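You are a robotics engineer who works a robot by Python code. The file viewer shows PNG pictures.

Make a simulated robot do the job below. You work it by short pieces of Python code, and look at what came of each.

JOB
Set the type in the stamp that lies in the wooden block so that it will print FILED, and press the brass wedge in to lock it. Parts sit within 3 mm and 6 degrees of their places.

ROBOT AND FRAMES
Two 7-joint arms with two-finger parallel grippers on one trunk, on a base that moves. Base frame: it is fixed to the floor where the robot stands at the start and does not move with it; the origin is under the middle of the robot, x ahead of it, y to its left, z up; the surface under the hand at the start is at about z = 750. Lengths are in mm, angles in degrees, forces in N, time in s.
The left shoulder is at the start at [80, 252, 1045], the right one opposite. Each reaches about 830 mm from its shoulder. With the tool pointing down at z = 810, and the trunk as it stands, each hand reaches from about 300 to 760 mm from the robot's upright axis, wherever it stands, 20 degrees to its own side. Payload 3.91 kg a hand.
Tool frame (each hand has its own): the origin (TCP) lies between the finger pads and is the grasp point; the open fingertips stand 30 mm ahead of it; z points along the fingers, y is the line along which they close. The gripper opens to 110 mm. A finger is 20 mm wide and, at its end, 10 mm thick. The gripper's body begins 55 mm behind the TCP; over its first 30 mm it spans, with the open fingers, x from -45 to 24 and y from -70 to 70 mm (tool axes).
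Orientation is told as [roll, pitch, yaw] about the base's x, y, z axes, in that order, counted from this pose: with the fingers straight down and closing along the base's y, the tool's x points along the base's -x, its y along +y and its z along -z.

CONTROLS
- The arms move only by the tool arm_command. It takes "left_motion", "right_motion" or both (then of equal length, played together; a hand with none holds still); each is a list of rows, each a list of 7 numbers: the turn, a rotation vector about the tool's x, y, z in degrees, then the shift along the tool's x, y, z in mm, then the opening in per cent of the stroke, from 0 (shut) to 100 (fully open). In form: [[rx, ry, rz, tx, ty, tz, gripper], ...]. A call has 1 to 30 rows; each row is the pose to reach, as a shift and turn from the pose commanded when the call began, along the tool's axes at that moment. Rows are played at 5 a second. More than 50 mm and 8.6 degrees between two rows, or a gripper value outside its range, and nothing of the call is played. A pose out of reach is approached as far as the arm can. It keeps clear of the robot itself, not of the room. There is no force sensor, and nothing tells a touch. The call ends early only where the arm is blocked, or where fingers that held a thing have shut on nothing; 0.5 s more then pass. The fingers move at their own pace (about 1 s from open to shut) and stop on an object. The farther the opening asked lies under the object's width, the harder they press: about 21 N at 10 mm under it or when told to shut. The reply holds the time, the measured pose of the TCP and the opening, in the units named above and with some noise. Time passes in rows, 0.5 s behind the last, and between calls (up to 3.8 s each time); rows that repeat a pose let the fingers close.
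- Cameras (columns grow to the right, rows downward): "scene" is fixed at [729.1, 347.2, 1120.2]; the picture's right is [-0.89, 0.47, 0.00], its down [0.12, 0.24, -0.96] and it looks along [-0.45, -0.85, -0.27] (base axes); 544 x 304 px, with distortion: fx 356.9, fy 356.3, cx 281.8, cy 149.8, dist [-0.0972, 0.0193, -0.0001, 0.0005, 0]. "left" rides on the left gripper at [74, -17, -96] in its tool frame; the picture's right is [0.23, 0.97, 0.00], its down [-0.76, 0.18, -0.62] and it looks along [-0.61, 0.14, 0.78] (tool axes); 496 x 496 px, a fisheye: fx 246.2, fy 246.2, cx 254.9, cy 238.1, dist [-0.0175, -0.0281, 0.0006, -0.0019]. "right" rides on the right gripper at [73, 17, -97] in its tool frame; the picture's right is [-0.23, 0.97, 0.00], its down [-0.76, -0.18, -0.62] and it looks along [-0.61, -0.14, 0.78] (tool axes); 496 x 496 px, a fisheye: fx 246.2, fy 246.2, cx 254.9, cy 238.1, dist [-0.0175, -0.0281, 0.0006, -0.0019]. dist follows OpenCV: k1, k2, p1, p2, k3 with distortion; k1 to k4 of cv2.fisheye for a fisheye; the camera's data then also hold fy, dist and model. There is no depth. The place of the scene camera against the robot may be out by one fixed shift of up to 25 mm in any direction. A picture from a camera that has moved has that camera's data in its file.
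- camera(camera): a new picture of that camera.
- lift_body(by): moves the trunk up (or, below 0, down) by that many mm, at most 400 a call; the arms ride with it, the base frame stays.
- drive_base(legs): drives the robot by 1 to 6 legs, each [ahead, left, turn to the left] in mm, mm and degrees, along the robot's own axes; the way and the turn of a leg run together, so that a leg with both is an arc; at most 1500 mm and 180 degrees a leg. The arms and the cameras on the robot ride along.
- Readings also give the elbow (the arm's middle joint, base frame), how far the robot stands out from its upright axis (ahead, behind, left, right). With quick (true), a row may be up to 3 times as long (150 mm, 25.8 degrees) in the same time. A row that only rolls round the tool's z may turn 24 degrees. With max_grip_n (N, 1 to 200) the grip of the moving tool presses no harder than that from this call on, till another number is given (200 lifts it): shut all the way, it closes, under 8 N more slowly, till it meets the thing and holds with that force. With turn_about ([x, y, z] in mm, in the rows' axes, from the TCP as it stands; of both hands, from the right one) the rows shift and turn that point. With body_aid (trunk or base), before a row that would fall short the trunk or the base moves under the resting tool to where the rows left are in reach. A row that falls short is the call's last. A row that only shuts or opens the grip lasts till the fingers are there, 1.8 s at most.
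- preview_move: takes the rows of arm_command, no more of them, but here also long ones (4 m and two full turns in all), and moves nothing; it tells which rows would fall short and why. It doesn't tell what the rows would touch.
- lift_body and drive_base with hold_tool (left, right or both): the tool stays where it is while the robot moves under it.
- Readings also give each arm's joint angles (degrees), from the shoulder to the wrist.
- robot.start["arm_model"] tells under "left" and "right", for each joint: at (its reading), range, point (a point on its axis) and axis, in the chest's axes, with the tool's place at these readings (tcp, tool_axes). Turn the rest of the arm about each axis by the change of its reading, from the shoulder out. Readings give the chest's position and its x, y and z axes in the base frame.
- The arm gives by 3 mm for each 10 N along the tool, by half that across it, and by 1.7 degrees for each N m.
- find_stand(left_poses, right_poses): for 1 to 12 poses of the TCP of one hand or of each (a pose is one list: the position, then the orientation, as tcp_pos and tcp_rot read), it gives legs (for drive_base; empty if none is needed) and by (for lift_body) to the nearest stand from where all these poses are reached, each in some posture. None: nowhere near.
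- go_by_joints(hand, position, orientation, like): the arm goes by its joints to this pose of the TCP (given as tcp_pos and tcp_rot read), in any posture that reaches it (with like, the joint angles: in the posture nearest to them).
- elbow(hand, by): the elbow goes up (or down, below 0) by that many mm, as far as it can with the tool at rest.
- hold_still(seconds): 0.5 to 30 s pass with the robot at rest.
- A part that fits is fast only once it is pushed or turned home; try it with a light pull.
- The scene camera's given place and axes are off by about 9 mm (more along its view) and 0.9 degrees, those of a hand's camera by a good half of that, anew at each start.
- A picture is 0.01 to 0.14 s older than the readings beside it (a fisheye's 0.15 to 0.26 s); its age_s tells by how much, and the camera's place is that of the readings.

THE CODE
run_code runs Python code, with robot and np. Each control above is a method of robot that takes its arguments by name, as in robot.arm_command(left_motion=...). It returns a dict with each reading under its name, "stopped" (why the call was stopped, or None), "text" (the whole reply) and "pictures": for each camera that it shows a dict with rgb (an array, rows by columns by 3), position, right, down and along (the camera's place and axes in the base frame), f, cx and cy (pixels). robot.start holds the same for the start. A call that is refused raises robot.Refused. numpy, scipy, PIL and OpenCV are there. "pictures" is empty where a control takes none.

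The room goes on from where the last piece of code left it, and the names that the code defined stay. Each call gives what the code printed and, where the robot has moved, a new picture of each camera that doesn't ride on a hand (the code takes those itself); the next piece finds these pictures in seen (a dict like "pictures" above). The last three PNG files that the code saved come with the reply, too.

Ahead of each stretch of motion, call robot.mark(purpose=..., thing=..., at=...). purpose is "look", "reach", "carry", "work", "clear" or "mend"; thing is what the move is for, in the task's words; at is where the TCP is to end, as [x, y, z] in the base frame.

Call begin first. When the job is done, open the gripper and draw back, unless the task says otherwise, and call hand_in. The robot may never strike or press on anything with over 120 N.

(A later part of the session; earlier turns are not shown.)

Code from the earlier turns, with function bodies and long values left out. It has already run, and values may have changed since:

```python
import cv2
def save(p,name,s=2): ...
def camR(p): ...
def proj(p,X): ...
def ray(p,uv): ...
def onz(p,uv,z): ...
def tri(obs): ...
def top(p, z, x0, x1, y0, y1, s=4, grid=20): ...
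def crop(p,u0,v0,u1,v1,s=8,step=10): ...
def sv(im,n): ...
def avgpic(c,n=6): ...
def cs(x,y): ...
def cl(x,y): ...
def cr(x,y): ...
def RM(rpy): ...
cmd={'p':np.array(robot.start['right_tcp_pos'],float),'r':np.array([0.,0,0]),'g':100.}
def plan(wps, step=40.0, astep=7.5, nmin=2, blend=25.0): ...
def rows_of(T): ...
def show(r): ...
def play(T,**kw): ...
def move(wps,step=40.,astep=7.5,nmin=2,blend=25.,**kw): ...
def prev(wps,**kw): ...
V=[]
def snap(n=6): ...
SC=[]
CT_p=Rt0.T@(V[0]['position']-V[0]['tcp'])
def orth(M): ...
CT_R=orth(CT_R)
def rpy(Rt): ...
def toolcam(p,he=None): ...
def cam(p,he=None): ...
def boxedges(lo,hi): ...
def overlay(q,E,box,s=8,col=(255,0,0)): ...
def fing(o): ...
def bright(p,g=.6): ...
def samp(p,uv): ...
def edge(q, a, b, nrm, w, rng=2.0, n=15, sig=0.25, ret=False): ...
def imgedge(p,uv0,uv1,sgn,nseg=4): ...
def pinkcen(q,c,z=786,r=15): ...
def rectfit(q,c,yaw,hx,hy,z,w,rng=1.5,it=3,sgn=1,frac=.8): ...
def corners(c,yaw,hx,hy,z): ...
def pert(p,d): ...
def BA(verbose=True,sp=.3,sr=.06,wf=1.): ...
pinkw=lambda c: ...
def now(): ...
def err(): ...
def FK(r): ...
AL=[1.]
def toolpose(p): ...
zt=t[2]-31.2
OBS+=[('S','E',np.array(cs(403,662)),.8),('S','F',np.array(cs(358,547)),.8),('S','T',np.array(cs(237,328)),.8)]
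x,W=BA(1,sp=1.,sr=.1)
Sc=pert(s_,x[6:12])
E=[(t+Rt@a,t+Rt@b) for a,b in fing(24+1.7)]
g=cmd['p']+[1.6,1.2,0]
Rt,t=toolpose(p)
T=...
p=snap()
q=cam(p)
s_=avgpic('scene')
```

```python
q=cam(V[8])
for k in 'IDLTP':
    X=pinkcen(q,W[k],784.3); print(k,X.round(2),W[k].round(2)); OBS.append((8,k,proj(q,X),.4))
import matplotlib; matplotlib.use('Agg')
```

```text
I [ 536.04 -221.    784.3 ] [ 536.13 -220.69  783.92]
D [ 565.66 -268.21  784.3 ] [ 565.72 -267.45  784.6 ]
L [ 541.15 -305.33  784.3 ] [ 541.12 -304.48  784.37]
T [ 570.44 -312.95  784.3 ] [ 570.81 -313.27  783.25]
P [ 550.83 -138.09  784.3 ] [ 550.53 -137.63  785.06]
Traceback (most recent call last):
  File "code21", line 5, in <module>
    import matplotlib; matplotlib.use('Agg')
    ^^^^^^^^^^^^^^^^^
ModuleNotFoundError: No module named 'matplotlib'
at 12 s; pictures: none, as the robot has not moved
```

```python
def uv_(yaw): 
    a=np.radians(yaw); return np.array([np.cos(a),np.sin(a),0]),np.array([-np.sin(a),np.cos(a),0])
def chan(q,z,O=(409.5,-161.3),yaw=-5.2,smax=70,rng=1.5,vb=True):
    # O: middle of the outer edge of the +y end wall
    O=np.r_[O[:2],z]
    for it in range(2):
        ex,ey=uv_(yaw); out=[]
        for s0 in np.arange(3,smax-9,10):
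            row=[s0+5]
            for off,sg in [(-14.6,1),(-10.6,-1),(14.6,-1)]:
                a=O+ex*off-ey*s0; row.append(off+sg*edge(q,a,a-ey*10,sg*ex,(0,.3,1),rng,n=25))
            out.append(row)
        out=np.array(out); mid=(out[:,1]+out[:,3])/2
        k,b=np.polyfit(out[:,0],mid,1)
        e=-edge(q,O-ex*12,O+ex*12,-ey,(0,.3,1),rng+1,n=30)
        O=O+ex*b+ey*e; yaw+=np.degrees(k)
    if vb: print(out.round(2).T)
    return O,yaw,(out[:,3]-out[:,1]).mean()
O,yw,wd=chan(q,832.5); print(O,yw,wd)
ex,ey=uv_(yw)
OBS+=[(8,'st +x+y',proj(q,O+ex*wd/2),.25),(8,'st -x+y',proj(q,O-ex*wd/2),.25)]
x,W=BA(1,sp=1.,sr=.1)
def tooltop(p,z,x0=-25,x1=25,y0=-25,y1=25,s=16,grid=5): return top(toolcam(p),z,x0,x1,y0,y1,s,grid)
def face(p,xf,s=16):
    q=toolcam(p); ys=np.arange(-20,20,1/s); zs=np.arange(5,65,1/s); ZZ,YY=np.meshgrid(zs,ys,indexing='ij')
    uv=proj(q,np.stack([np.full_like(ZZ,xf),YY,ZZ],-1)).astype(np.float32)
    im=np.ascontiguousarray(cv2.remap(q['rgb'],uv[...,0],uv[...,1],cv2.INTER_CUBIC))
    for z in range(10,65,5):
        cv2.putText(im,str(z),(2,int((z-5)*s)+4),0,.4,(255,255,0),1)
        for y in range(-15,20,5): cv2.circle(im,(int((y+20)*s),int((z-5)*s)),1,(0,255,255),-1)
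    return im
HE=x[:6].copy()
sv(np.hstack([tooltop(bright(V[7]),20.5)[:,80:-80],tooltop(bright(V[8]),20.5)[:,80:-80]]),'a.png')
sv(np.hstack([face(bright(V[7]),1.5),face(bright(V[8]),1.5)]),'b.png')
```

```text
[[  8.    18.    28.    38.    48.    58.  ]
 [-14.45 -14.55 -14.55 -14.7  -14.75 -14.7 ]
 [-10.85 -10.9  -10.9  -10.9  -10.85 -10.9 ]
 [ 14.6   14.5   14.5   14.5   14.7   14.9 ]]
[ 409.44268509 -161.34500646  832.5       ] -4.999464771704212 29.233333333333352
HE [ 0.06 -0.19  0.19 -2.7   3.61  3.9 ] sd [0.17 0.12 0.12 0.42 0.31 1.14] fing [-0.41 -0.29  1.73 -0.3 ] S [-0.28  0.19  0.09 10.28  2.17  1.31] L [-0.68  0.27 -0.27  8.06  1.03  0.03]
rms [np.float64(0.39), np.float64(0.86), np.float64(0.95)]
 v 0 [-0.02  0.01 -0.01  0.09 -0.08  0.03]
 v 1 [ 0.03  0.03 -0.04 -0.06  0.19 -0.53]
 v 2 [ 0.02 -0.03 -0.08 -2.47 -0.8   1.46]
 v 5 [-0.03 -0.01  0.02  0.48 -0.35  0.27]
 v 6 [ 0.    0.01  0.05  0.88  0.34 -0.79]
 v 8 [ 0.01 -0.03  0.01 -0.16  0.58 -0.25]
D [ 565.62 -267.44  783.92] [0.81 0.7  1.49]
E [ 583.77 -144.85  784.39] [1.06 0.62 1.77]
F [ 577.79 -192.72  784.3 ] [0.95 0.56 1.68]
I [ 535.95 -220.58  783.29] [0.71 0.57 1.54]
L [ 540.95 -304.45  783.91] [0.85 0.89 1.64]
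O [ 579.16 -227.4   782.19] [1.26 1.81 2.19]
P [ 550.27 -137.43  784.44] [0.83 0.61 1.68]
T [ 570.71 -313.11  782.83] [0.97 0.96 1.66]
base -x+y [ 376.51 -130.46  752.8 ] [1.03 1.09 2.07]
st +x+y [ 423.72 -161.92  832.34] [0.6  0.58 1.63]
st +x-y [ 415.03 -257.57  833.  ] [0.64 0.66 1.68]
st -x+y [ 394.7  -159.44  832.91] [0.61 0.62 1.6 ]
st -x-y [ 386.16 -255.12  832.35] [0.62 0.68 1.72]
tray -x+y [ 519.81 -104.02  758.84] [1.05 0.97 1.9 ]
tray -x-y [ 499.58 -333.01  756.21] [1.09 1.04 1.97]
at 12 s; pictures: a.png, b.png
```

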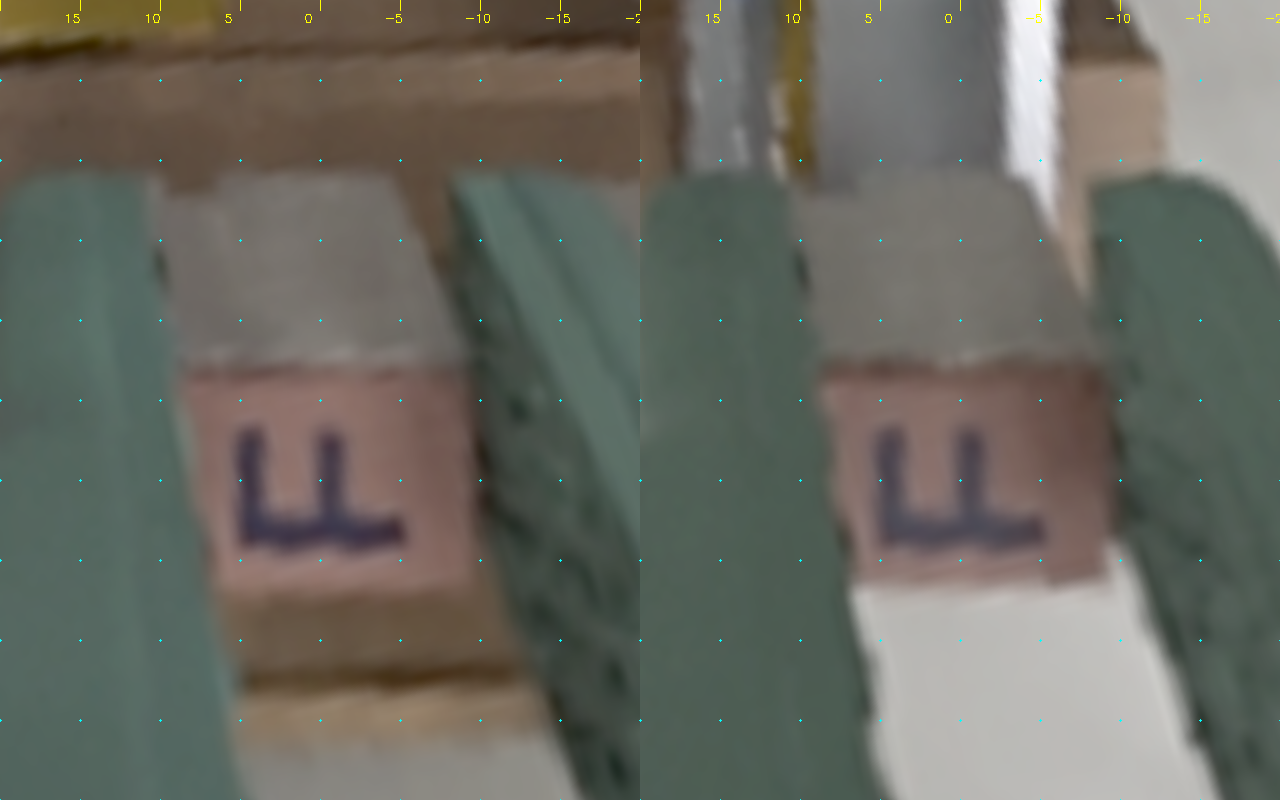

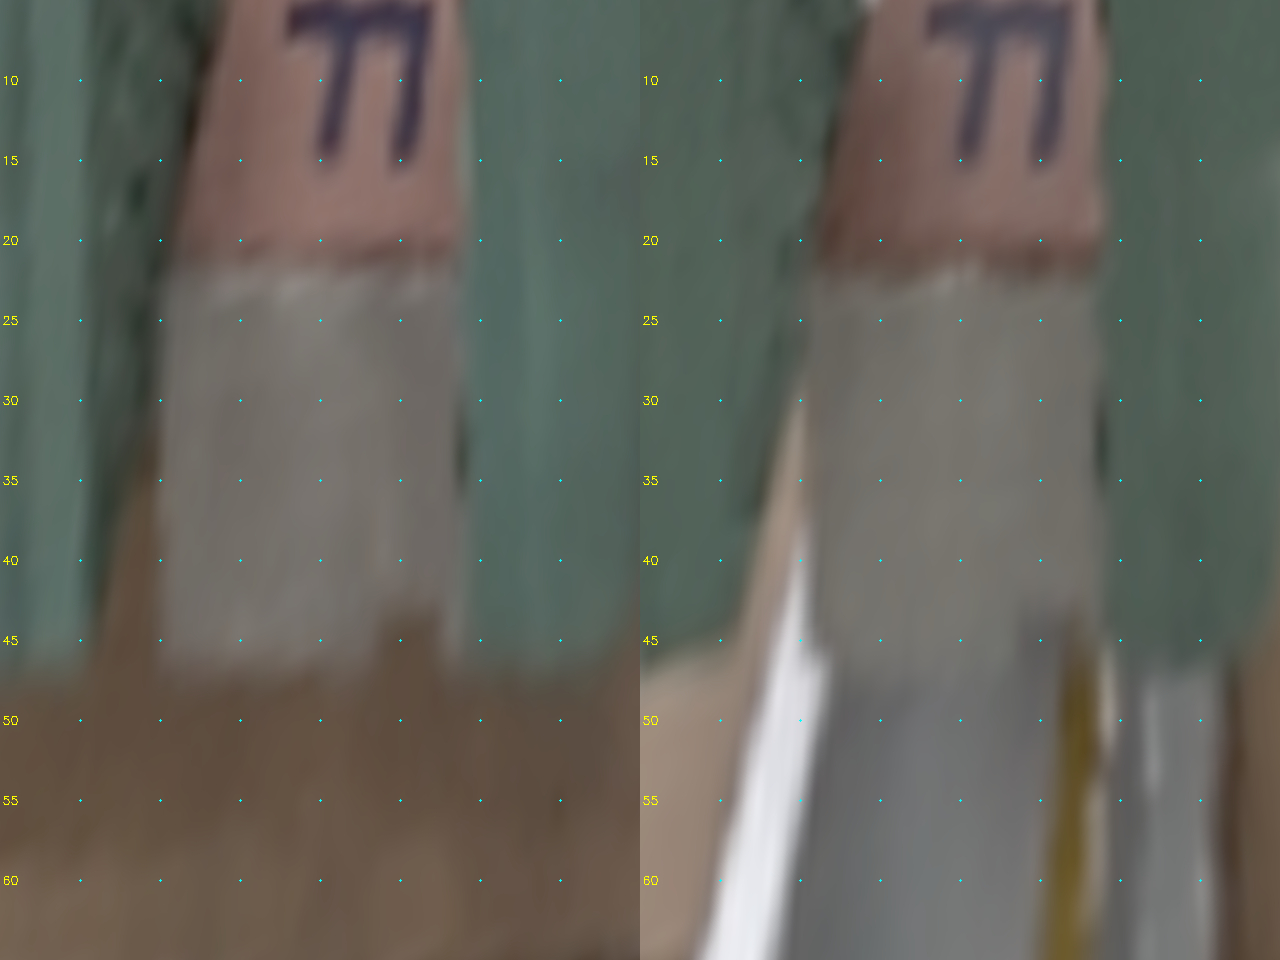

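```python
ZR=832.6
ST={'O':O[:2].copy(),'yaw':yw}
def where(p,pt,smax=60,vb=False):
    q=cam(p); O,yw,wd=chan(q,ZR,ST['O'],ST['yaw'],smax,vb=vb); ex,ey=uv_(yw); Rt,t=toolpose(p)
    X=t+Rt@np.array(pt,float)-O
    o=np.array([X@ex,-X@ey,X[2],rpy(Rt)[2]+90-yw])
    print('stamp O',O.round(2),'yaw %.2f w %.2f'%(yw,wd),'| piece across %.2f s %.2f h %.2f dyaw %.2f'%tuple(o))
    return o
def rel(a=0,s=0,h=0,dy=0,g=None):
    ex,ey=uv_(ST['yaw']); return np.r_[cmd['p']+ex*a-ey*s+[0,0,h],cmd['r']+[0,0,dy],cmd['g'] if g is None else g/1.1]
PT=(-4.9,0,47)
o=where(V[8],PT)
robot.mark(purpose='carry',thing='type F',at=[402.5,-239.5,882])
r=play(np.array([rel(.9,1.4,-1.5),rel(1.3,2.2,-3.3)])); err()
p=snap(); o=where(p,PT)
sv(face(bright(p),2),'a.png')
```

```text
stamp O [ 409.43 -161.29  832.6 ] yaw -5.13 w 29.18 | piece across -1.37 s 81.14 h 5.57 dyaw 0.25
t 12.6 stop None pos [401.6, -239.4, 882.4] rot [0.2, 0.0, -95.2] open 19.1 | cmd [ 403.4 -240.8  882.7] [  0.    0.  -95.2] 
  J [-29.5, 123.7, 64.6, 130.6, 99.8, -78.8, 165.2] elbow [269.5, -516.9, 1131.2] chest [64.2, 0.1, 1056.1] base [1.7, -2.5, -0.2]
actual [ 400.75 -240.31  882.97] [  0.09  -0.17 -95.24] err [-2.66  0.49  0.27] [ 0.09 -0.17 -0.04]
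view 9 cam in tool [ 72.13  16.17 -99.14]
stamp O [ 407.83 -162.41  832.6 ] yaw -5.19 w 29.06 | piece across 0.06 s 83.27 h 3.38 dyaw -0.05
at 13 s; pictures: scene, a.png
```

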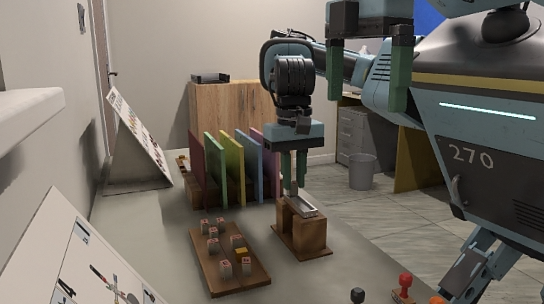

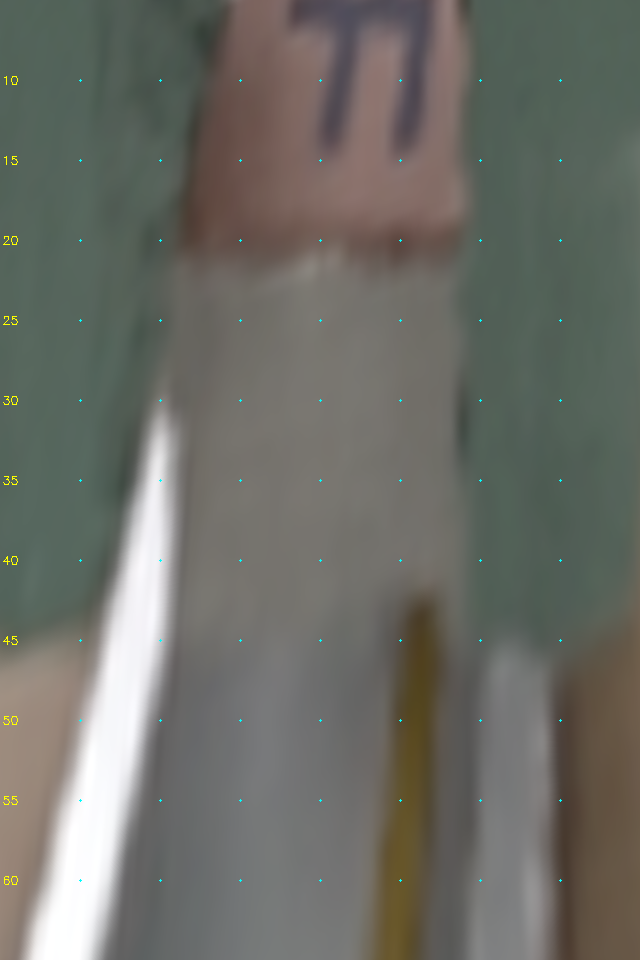

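```python
def toolpose(p):
    Rt=orth(camR(p))@CT_R.T; t=p['position']-Rt@CT_p
    if 'tcp' in p:
        t=.6*p['cp']+.2*p['tcp']+.2*t; Rt=RM(.4*p['cr']+.3*p['rot']+.3*rpy(Rt))
    return Rt,t
robot.mark(purpose='carry',thing='type F',at=[403,-242.5,870.5])
r=play(np.array([rel(0,0,-2.5),rel(0,0,-5.5),rel(0,0,-9),rel(0,.8,-11.5),rel(0,2.0,-12.2)])); err()
p=snap(); o=where(p,PT)
sv(face(bright(p),2),'a.png')
sv(top(cam(p),ZR,365,445,-285,-145,9,10),'b.png')
s_=avgpic('scene'); SC.append((s_,len(V)-1)); sv(crop(bright(s_),260,150,340,230,12),'c.png')
```

```text
t 14.0 stop None pos [403.5, -241.5, 872.2] rot [0.0, 0.2, -95.2] open 19.1 | cmd [ 403.23 -242.8   870.5 ] [  0.    0.  -95.2] 
  J [-30.5, 123.5, 63.5, 130.4, 98.4, -77.5, 164.7] elbow [272.0, -514.6, 1123.6] chest [63.9, 0.6, 1056.1] base [1.7, -2.4, -0.2]
actual [ 402.18 -241.8   870.89] [ -0.07   0.08 -95.1 ] err [-1.04  1.    0.39] [-0.07  0.08  0.1 ]
view 10 cam in tool [ 72.63  15.41 -97.35]
stamp O [ 410.07 -163.36  832.6 ] yaw -4.91 w 28.95 | piece across -0.25 s 84.12 h -8.69 dyaw -0.26
at 14 s; pictures: scene, a.png, b.png, c.png
```

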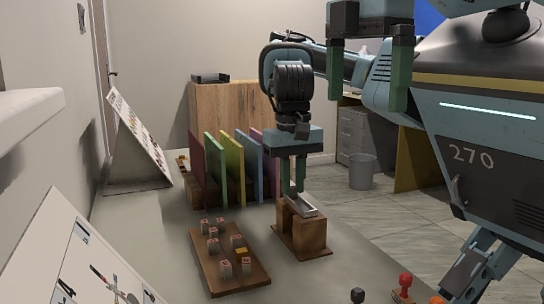

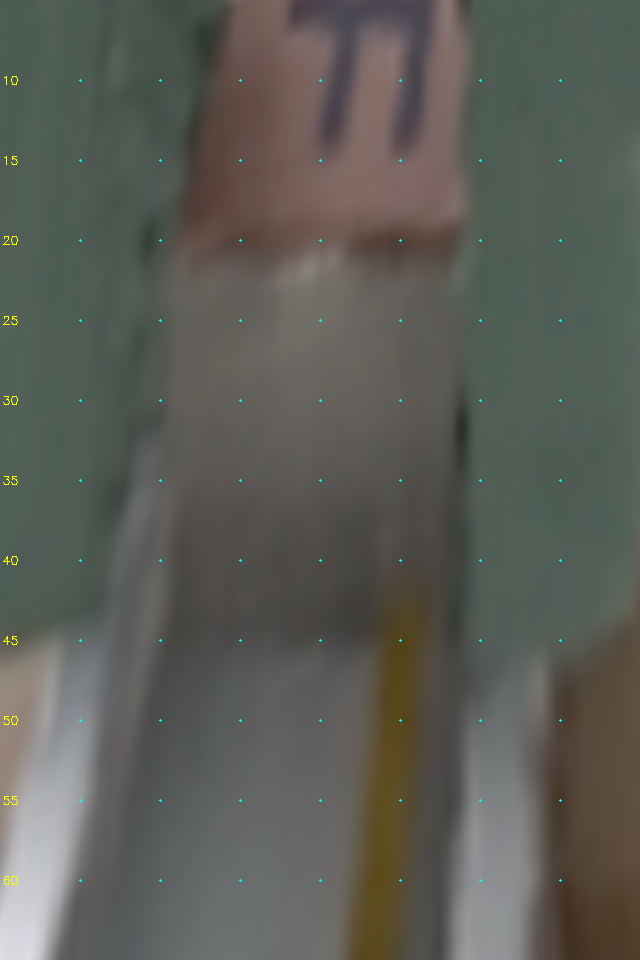

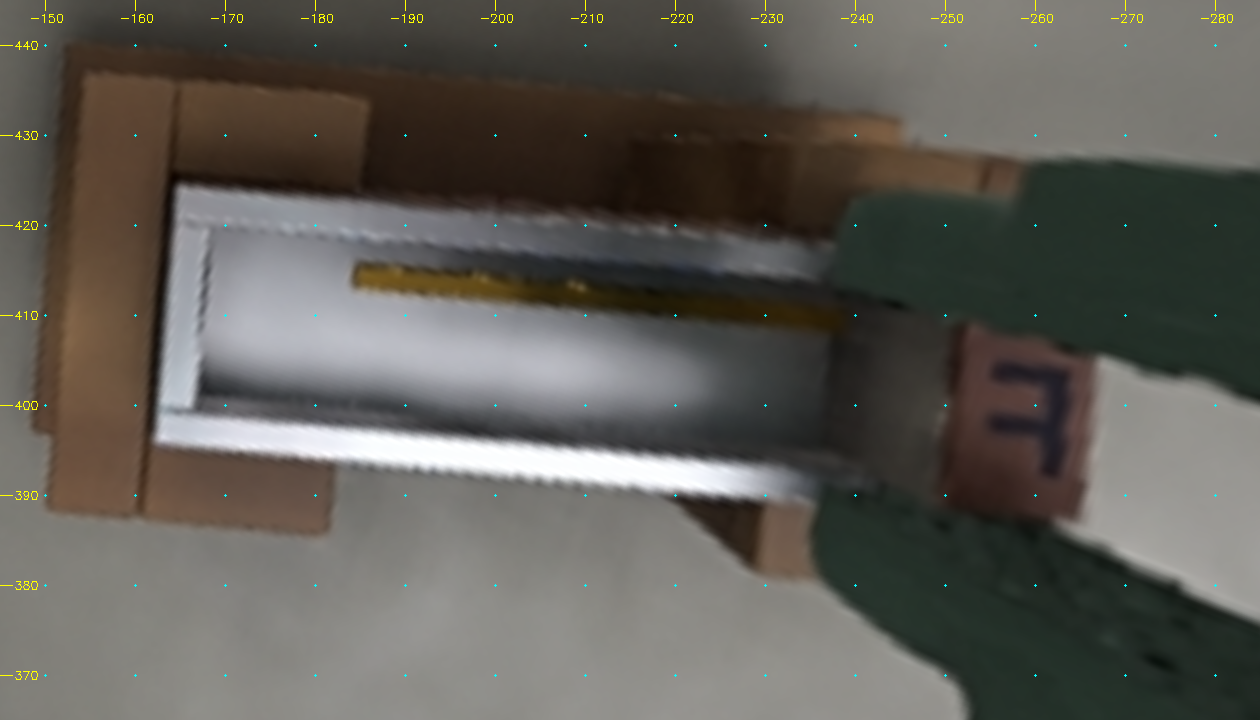

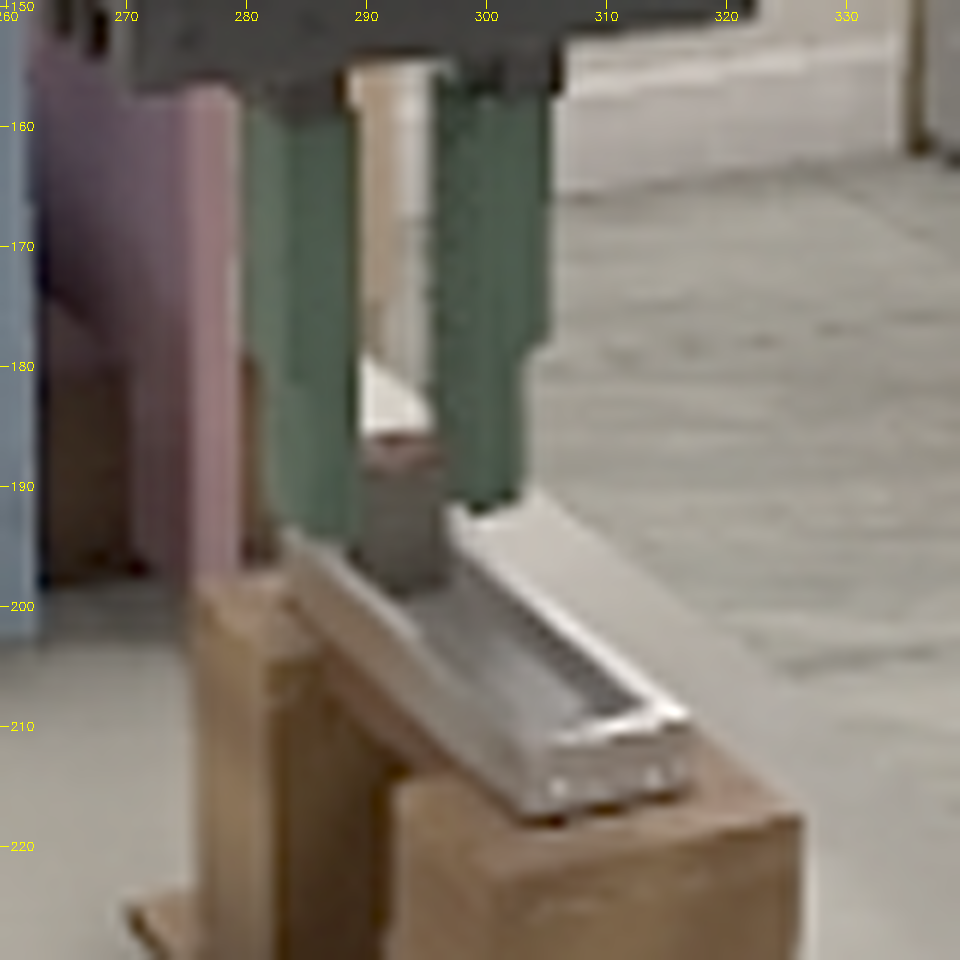

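```python
x,W=BA(1,sp=.8,sr=.1); HE=x[:6].copy()
ZT=784.
for vi in (5,6,7):
    f=rectfit(cam(V[vi]),(535.6,-220.6),-94,7,10,ZT,pinkw,1.5); print(vi,np.round(np.hstack(f),2))
CF=cmd['p'].copy()
robot.mark(purpose='clear',thing='type F',at=[403.2,-242.8,895])
r=play(np.array([rel(0,0,.3,g=27)]))
robot.mark(purpose='reach',thing='type I',at=[536.3,-216,818])
T=plan([(403.3,-242.3,900,-95.2,27),(490,-222,892,-94.5,27),(536.3,-216,850,-94,27),(536.3,-216,818,-94,27)],step=30,blend=14); print(T.round(1))
r=play(T); err()
p=snap(); q=cam(p); Rt,t=toolpose(p)
f=rectfit(q,(535.6,-220.6),-94,7,10,ZT,pinkw,1.5); print(np.round(np.hstack(f),2),'tool',Rt.T@(np.r_[f[0],ZT]-t))
save(bright(p,.8),'a.png',2)
sv(np.hstack([tooltop(bright(p),t[2]-ZT)[:,80:-80],face(bright(p),2)[160:]]),'b.png')
s_=avgpic('scene'); sv(crop(bright(s_),260,150,340,230,12),'c.png')
```

```text
HE [-0.05 -0.22  0.21 -2.54  3.72  4.07] sd [0.16 0.12 0.11 0.41 0.29 1.14] fing [-0.42 -0.34  1.7  -0.26] S [-0.32  0.18  0.21  8.5  -1.33  1.29] L [-0.67  0.16 -0.27  8.95  0.36 -0.68]
rms [np.float64(0.4), np.float64(0.85), np.float64(0.95)]
 v 0 [-0.02  0.03  0.01  0.24  0.2   0.03]
 v 1 [ 0.02 -0.06 -0.02 -0.23 -1.13 -0.25]
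 v 2 [ 0.   -0.02 -0.1  -1.09 -0.35  2.19]
 v 5 [-0.03  0.02  0.04  1.11  0.49 -0.44]
 v 6 [ 0.01 -0.02  0.06  0.15 -0.22 -0.4 ]
 v 8 [ 0.02 -0.02 -0.03 -0.47  0.92 -0.25]
D [ 565.3  -267.8   785.44] [0.71 0.64 1.43]
E [ 583.36 -145.91  785.99] [0.98 0.55 1.72]
F [ 577.42 -193.47  785.85] [0.86 0.5  1.63]
I [ 535.8  -221.13  784.86] [0.61 0.52 1.48]
L [ 540.67 -304.54  785.48] [0.77 0.85 1.59]
O [ 578.8  -227.9   783.79] [1.2  1.79 2.14]
P [ 550.07 -138.52  786.03] [0.73 0.54 1.62]
T [ 570.25 -313.19  784.47] [0.88 0.91 1.6 ]
base -x+y [ 377.24 -131.34  754.08] [0.97 1.05 2.  ]
st +x+y [ 424.28 -162.53  833.29] [0.52 0.54 1.56]
st +x-y [ 415.55 -257.83  833.98] [0.57 0.63 1.63]
st -x+y [ 395.35 -160.    833.85] [0.53 0.58 1.54]
st -x-y [ 386.79 -255.4   833.24] [0.55 0.65 1.67]
tray -x+y [ 519.85 -105.12  760.38] [0.98 0.92 1.84]
tray -x-y [ 499.65 -333.19  757.66] [1.04 1.   1.91]
5 [ 535.   -222.02  -95.11    6.56    9.58]
6 [ 535.7  -221.25  -96.93    6.61    9.9 ]
7 [ 536.05 -220.67  -94.92    6.59    9.6 ]
t 14.7 stop None pos [402.8, -242.8, 872.2] rot [0.0, 0.3, -95.2] open 27.1 | cmd [ 403.23 -242.8   870.8 ] [  0.    0.  -95.2] 
  J [-30.5, 123.3, 63.4, 130.3, 98.3, -77.6, 164.5] elbow [269.7, -515.1, 1123.8] chest [64.1, 0.1, 1056.1] base [1.7, -2.5, -0.2]
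[[ 403.3 -242.6  882.2    0.     0.   -95.2   24.5]
 [ 413.6 -239.9  898.8    0.     0.   -95.1   24.5]
 [ 441.2 -233.4  896.5    0.     0.   -94.9   24.5]
 [ 468.9 -226.9  893.9    0.     0.   -94.7   24.5]
 [ 495.4 -221.4  886.5    0.     0.   -94.4   24.5]
 [ 516.7 -218.5  867.8    0.     0.   -94.2   24.5]
 [ 534.7 -216.2  846.3    0.     0.   -94.    24.5]
 [ 536.3 -216.   827.5    0.     0.   -94.    24.5]
 [ 536.3 -216.   818.     0.     0.   -94.    24.5]]
t 16.9 stop None pos [537.9, -216.7, 819.1] rot [0.1, 0.1, -94.1] open 27.1 | cmd [ 536.3 -216.   818. ] [  0.   0. -94.] 
  J [-42.0, 140.6, 63.4, 99.4, 98.8, -71.5, 150.1] elbow [348.1, -441.5, 1101.3] chest [64.2, 0.1, 1056.2] base [1.7, -2.5, -0.2]
actual [ 536.72 -216.45  817.45] [  0.18  -0.1  -94.11] err [ 0.42 -0.45 -0.55] [ 0.18 -0.1  -0.11]
view 11 cam in tool [ 73.34  15.38 -96.95]
[ 534.32 -220.25  -95.48    6.93    8.88] tool [-4.1806455  -2.1422654  34.10772624]
at 17 s; pictures: scene, a.png, b.png, c.png
```

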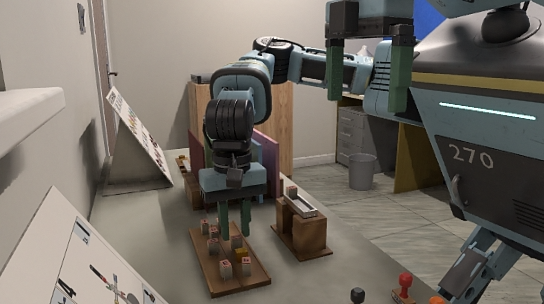

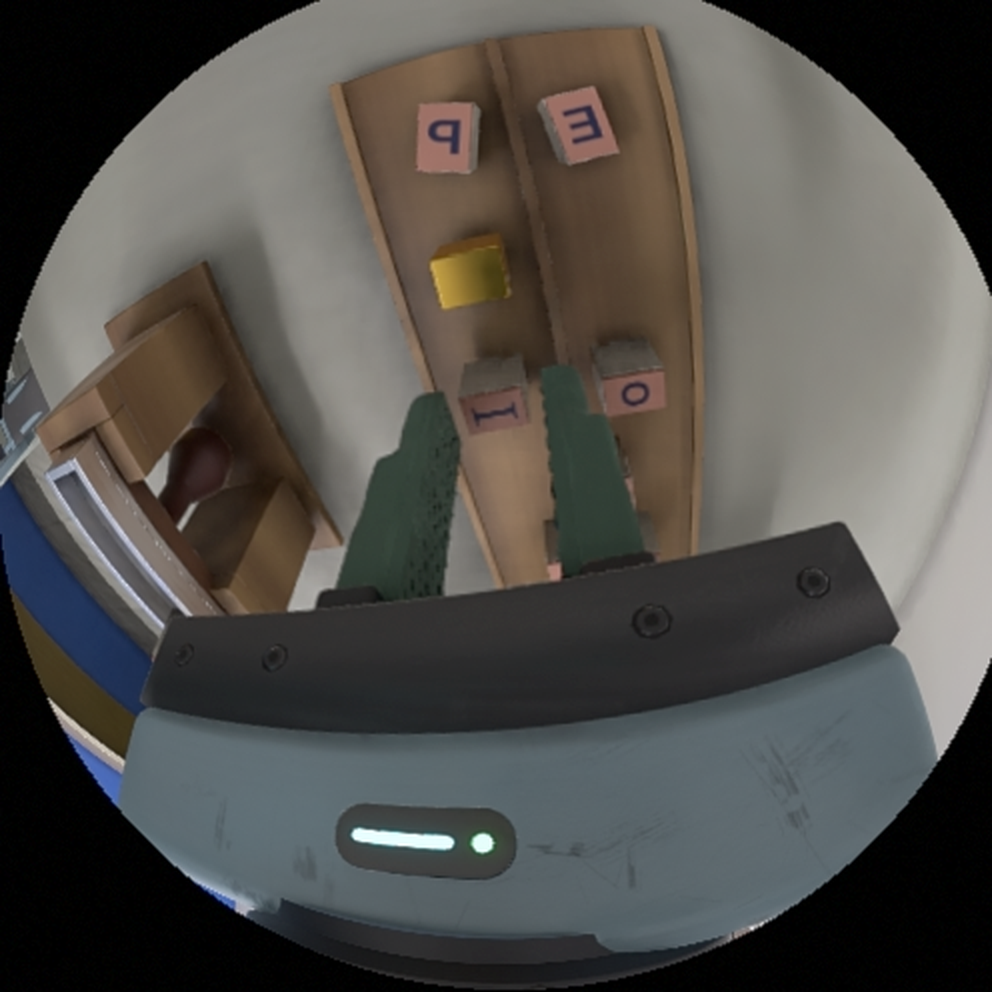

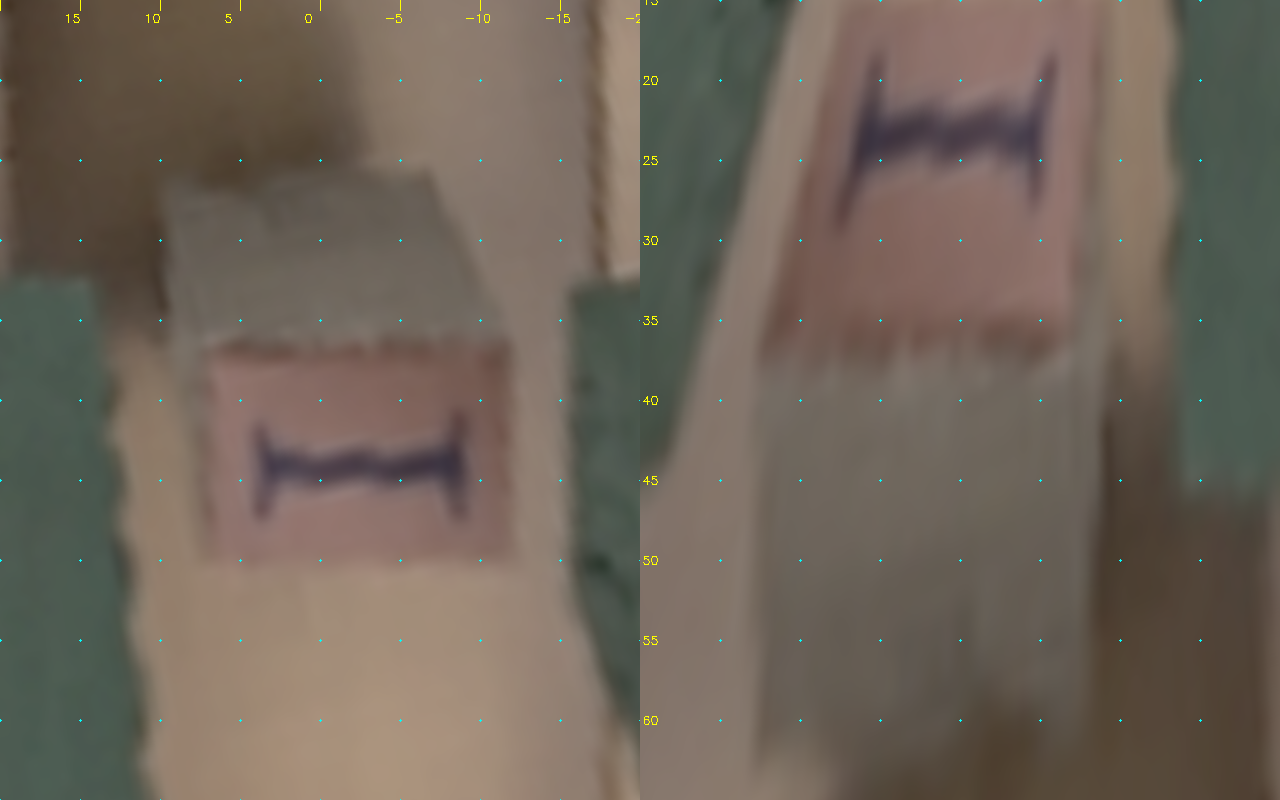

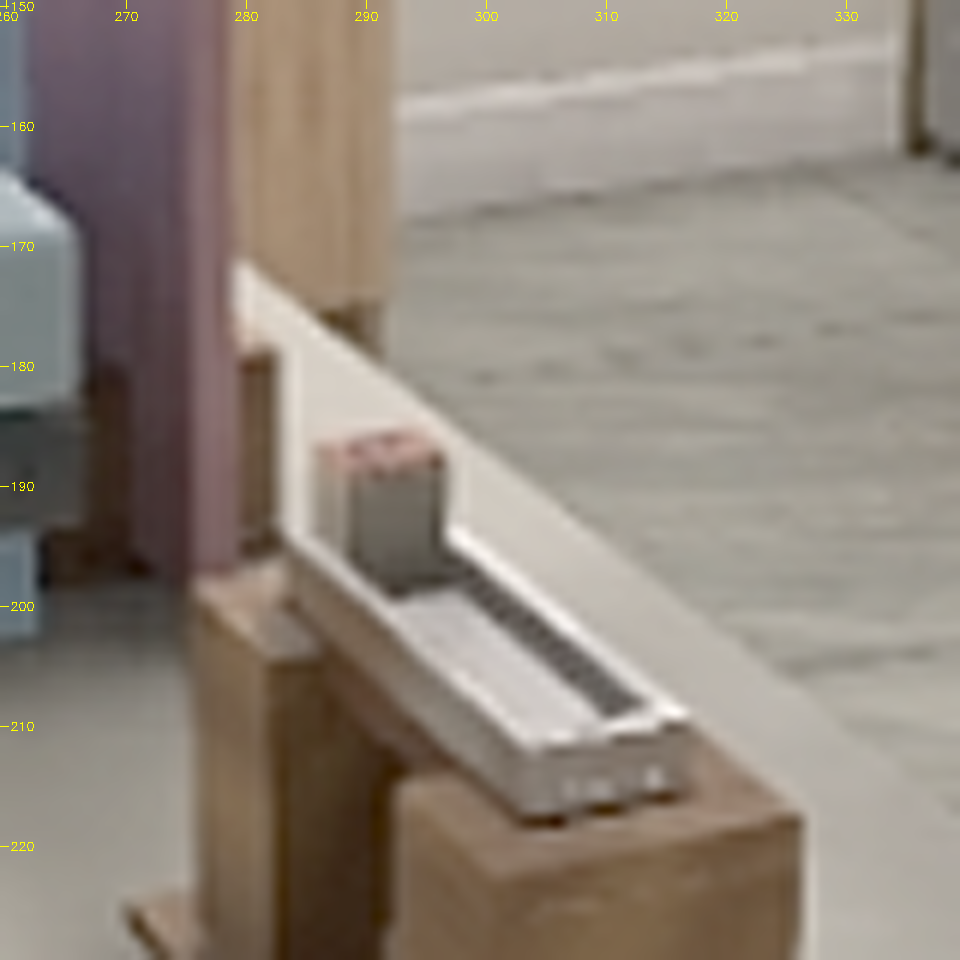

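```python
q=cam(V[11])
for k in 'IEP':
    X=pinkcen(q,W[k],785); OBS.append((11,k,proj(q,X),.3))
x,W=BA(1,sp=.8,sr=.1)
def descend(it,tgt=(-4.9,0,20.5),dyaw=0,g=None):
    d=RM(cmd['r'])@(np.array(it)-tgt); gg=cmd['g'] if g is None else g/1.1
    T=[np.r_[cmd['p']+d*[a,a,b],cmd['r']+[0,0,dyaw*a],gg] for a,b in [(.6,.05),(1,.2),(1,.5),(1,.82),(1,1)]]
    return play(np.array(T))
def look_grip(z=20.5):
    p=snap(); sv(np.hstack([tooltop(bright(p),z)[:,80:-80],face(bright(p),2)[160:]]),'b.png'); return p
robot.mark(purpose='reach',thing='type I',at=[534,-215.3,804.5])
r=descend((-4.3,-2.4,33.8),dyaw=-.8); err()
p=look_grip()
```

```text
Traceback (most recent call last):
  File "code26", line 4, in <module>
    X=pinkcen(q,W[k],785); OBS.append((11,k,proj(q,X),.3))
  File "code9", line 43, in pinkcen
    pts=np.argwhere(np.isin(lab,ids))[:,::-1].astype(np.int32); h=np.zeros_like(m); cv2.fillConvexPoly(h,cv2.convexHull(pts),1)
                                                                                    ~~~~~~~~~~~~~~~~~~^^^^^^^^^^^^^^^^^^^^^^^^^
cv2.error: OpenCV(4.12.0) /io/opencv/modules/imgproc/src/drawing.cpp:2404: error: (-215:Assertion failed) points.checkVector(2, CV_32S) >= 0 in function 'fillConvexPoly'
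at 17 s; pictures: none, as the robot has not moved
```

```python
YW={'E':3,'F':-3,'D':0,'L':-4,'I':-95,'P':-20,'T':-8}
def letcen(q,c,yaw,z):
    c=np.array(c[:2],float); ex,ey=uv_(yaw)
    for it in range(4):
        a,b=np.meshgrid(np.arange(-5.2,5.21,.2),np.arange(-7.6,7.61,.2),indexing='ij')
        X=np.r_[c,z]+a[...,None]*ex+b[...,None]*ey; f=samp(q,proj(q,X))[...,0]
        w=np.clip(np.percentile(f,75)*.82-f,0,None); m=w>w.max()*.45
        bc=ex[:2]*(a[m].max()+a[m].min())/2+ey[:2]*(b[m].max()+b[m].min())/2
        cen=(X*w[...,None]).sum((0,1))/w.sum(); c=c+bc
    return cen,c
q=cam(V[11])
for k in 'IEP':
    X,c=letcen(q,W[k][:2]-[1.5,0],YW[k],785); print(k,X.round(2),c.round(2),W[k].round(2)); OBS.append((11,k,proj(q,X),.3))
x,W=BA(1,sp=.8,sr=.1)
def descend(it,tgt=(-4.9,0,20.5),dyaw=0,g=None):
    d=RM(cmd['r'])@(np.array(it)-tgt); gg=cmd['g'] if g is None else g/1.1
    T=[np.r_[cmd['p']+d*[a,a,b],cmd['r']+[0,0,dyaw*a],gg] for a,b in [(.6,.05),(1,.2),(1,.5),(1,.82),(1,1)]]
    return play(np.array(T))
def look_grip(z=20.5):
    p=snap(); sv(np.hstack([tooltop(bright(p),z)[:,80:-80],face(bright(p),2)[160:]]),'b.png'); return p
robot.mark(purpose='reach',thing='type I',at=[534,-215.3,804.5])
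r=descend((-4.3,-2.4,33.8),dyaw=-.8); err()
p=look_grip()
```

```text
I [ 532.77 -219.32  785.  ] [ 533.97 -219.19] [ 535.8  -221.13  784.86]
E [ 581.96 -145.12  785.  ] [ 581.01 -145.05] [ 583.36 -145.91  785.99]
P [ 548.66 -137.87  785.  ] [ 547.65 -138.4 ] [ 550.07 -138.52  786.03]
HE [-0.04 -0.19  0.21 -2.44  3.67  3.89] sd [0.16 0.12 0.11 0.41 0.29 1.13] fing [-0.42 -0.33  1.78 -0.27] S [-0.1   0.28  0.18  9.89 -0.39 -0.89] L [-0.62  0.17 -0.26  8.86  0.65 -0.43]
rms [np.float64(0.54), np.float64(0.84), np.float64(0.96)]
 v 0 [-0.    0.02  0.    0.21  0.34 -0.1 ]
 v 1 [ 0.04 -0.05 -0.02 -0.39 -0.96 -0.37]
 v 2 [ 0.01 -0.03 -0.05 -1.38 -0.26  1.96]
 v 5 [-0.02  0.01  0.08  0.8   0.57 -0.65]
 v 6 [ 0.02 -0.03  0.07 -0.14 -0.18 -0.7 ]
 v 8 [ 0.01 -0.05 -0.04 -0.79  1.09 -0.48]
 v 11 [-0.02  0.13 -0.08  1.45 -0.58  1.16]
D [ 564.72 -267.41  785.64] [0.64 0.62 1.39]
E [ 583.68 -145.59  784.81] [0.77 0.48 1.54]
F [ 576.85 -193.27  786.1 ] [0.78 0.47 1.59]
I [ 534.97 -220.51  785.9 ] [0.54 0.49 1.41]
L [ 540.13 -304.04  785.74] [0.71 0.82 1.55]
O [ 578.43 -227.6   783.73] [1.14 1.78 2.1 ]
P [ 549.99 -138.27  785.21] [0.61 0.48 1.47]
T [ 569.63 -312.64  784.75] [0.82 0.88 1.56]
base -x+y [ 376.82 -131.02  754.16] [0.97 1.04 1.95]
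st +x+y [ 423.94 -162.25  833.38] [0.51 0.52 1.53]
st +x-y [ 415.21 -257.52  834.16] [0.57 0.61 1.6 ]
st -x+y [ 395.02 -159.73  833.91] [0.54 0.56 1.5 ]
st -x-y [ 386.46 -255.1   833.44] [0.56 0.63 1.64]
tray -x+y [ 519.58 -104.71  760.25] [0.93 0.9  1.77]
tray -x-y [ 499.17 -332.82  757.92] [1.02 1.   1.91]
t 18.2 stop None pos [534.2, -215.1, 805.0] rot [0.2, 0.0, -94.6] open 27.1 | cmd [ 533.95 -215.23  804.7 ] [  0.    0.  -94.8] 
  J [-42.9, 140.8, 62.5, 100.0, 97.6, -69.9, 151.5] elbow [350.9, -443.2, 1096.9] chest [64.2, 0.2, 1056.2] base [1.7, -2.5, -0.2]
actual [ 534.64 -215.08  804.46] [  0.21  -0.12 -94.61] err [ 0.69  0.16 -0.24] [ 0.21 -0.12  0.19]
view 12 cam in tool [ 73.08  17.14 -98.14]
at 18 s; pictures: scene, b.png
```

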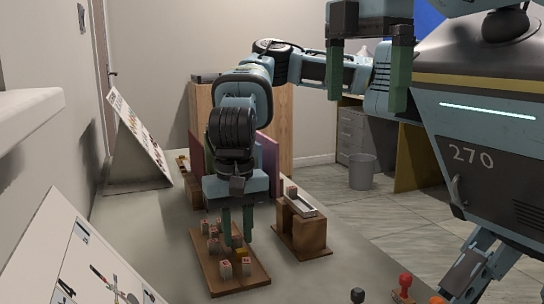

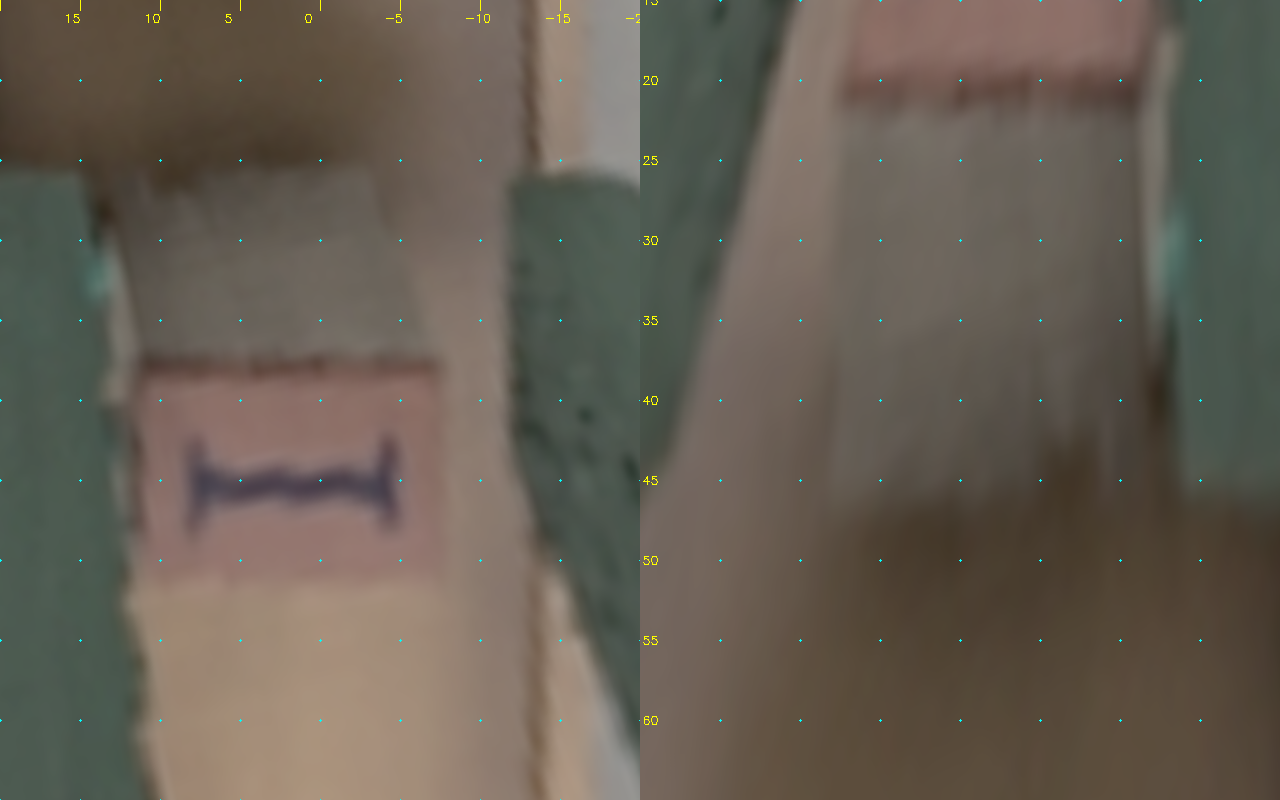

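```python
def close(dt=(0,0,0)):
    g=cmd['p']+RM(cmd['r'])@np.array(dt,float)
    T=([np.r_[g,cmd['r'],cmd['g']]] if np.linalg.norm(dt)>0 else [])+[np.r_[g,cmd['r'],0]]
    return play(np.array(T))
r=close((0,1.6,0)); p=look_grip()
def soft(T):
    # gentler arrival: split the last step
    return np.vstack([T[:-1],T[-2]+(T[-1]-T[-2])*.65,T[-2]+(T[-1]-T[-2])*.92,T[-1]])
if 17<r['right_opening']<21:
    ex,ey=uv_(-5.05)
    g=CF+ey*(14+1.8)+[0,0,13.]
    print(g)
    robot.mark(purpose='carry',thing='type I',at=list(map(float,g)))
    T=soft(plan([(*cmd['p'][:2],852,-94.8,0),(470,-222,903,-95,0),(g[0],g[1]+1,905,-95.1,0),(*g,-95.1,0)],step=28,blend=16)); print(T.round(1))
    r=play(T); err()
    p=snap(); ST['O']=np.array([410,-163.]); o=where(p,(-5.1,0,47),smax=50)
    sv(top(cam(p),ZR,365,445,-285,-145,9,10),'a.png')
    sv(np.hstack([tooltop(bright(p),20.5)[:,80:-80],face(bright(p),2)[160:]]),'b.png')
    s_=avgpic('scene'); sv(crop(bright(s_),260,150,340,230,12),'c.png')
```

```text
t 18.9 stop None pos [535.5, -215.7, 805.4] rot [0.2, 0.0, -94.6] open 19.3 | cmd [ 535.54 -215.37  804.7 ] [  0.    0.  -94.8] 
  J [-43.0, 141.0, 62.5, 99.5, 97.8, -70.0, 151.1] elbow [347.1, -443.2, 1095.0] chest [64.1, 0.1, 1056.2] base [1.7, -2.5, -0.2]
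view 13 cam in tool [ 73.39  17.21 -97.24]
[ 404.61983497 -227.05864299  883.5       ]
[[ 535.5 -215.4  814.9    0.     0.   -94.8    0. ]
 [ 535.5 -215.4  835.4    0.     0.   -94.8    0. ]
 [ 526.6 -216.3  858.6    0.     0.   -94.8    0. ]
 [ 506.7 -218.3  874.5    0.     0.   -94.9    0. ]
 [ 486.5 -220.3  890.1    0.     0.   -94.9    0. ]
 [ 464.3 -222.3  902.1    0.     0.   -95.     0. ]
 [ 438.9 -223.9  904.     0.     0.   -95.     0. ]
 [ 413.4 -225.5  904.1    0.     0.   -95.1    0. ]
 [ 404.6 -226.7  892.     0.     0.   -95.1    0. ]
 [ 404.6 -226.9  886.5    0.     0.   -95.1    0. ]
 [ 404.6 -227.   884.2    0.     0.   -95.1    0. ]
 [ 404.6 -227.1  883.5    0.     0.   -95.1    0. ]]
t 21.4 stop None pos [404.7, -227.7, 884.0] rot [0.0, 0.2, -95.1] open 18.9 | cmd [ 404.62 -227.06  883.5 ] [  0.    0.  -95.1] 
  J [-30.3, 126.1, 65.4, 129.6, 100.3, -78.1, 166.4] elbow [278.2, -507.0, 1133.0] chest [64.1, 0.1, 1056.6] base [1.7, -2.5, -0.2]
actual [ 405.73 -227.73  882.62] [ -0.03   0.12 -95.12] err [ 1.12 -0.67 -0.88] [-0.03  0.12 -0.02]
view 14 cam in tool [ 73.01  17.81 -97.35]
stamp O [ 409.43 -162.    832.6 ] yaw -5.03 w 28.80 | piece across 1.15 s 70.49 h 3.82 dyaw -0.08
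at 21 s; pictures: scene, a.png, b.png, c.png
```

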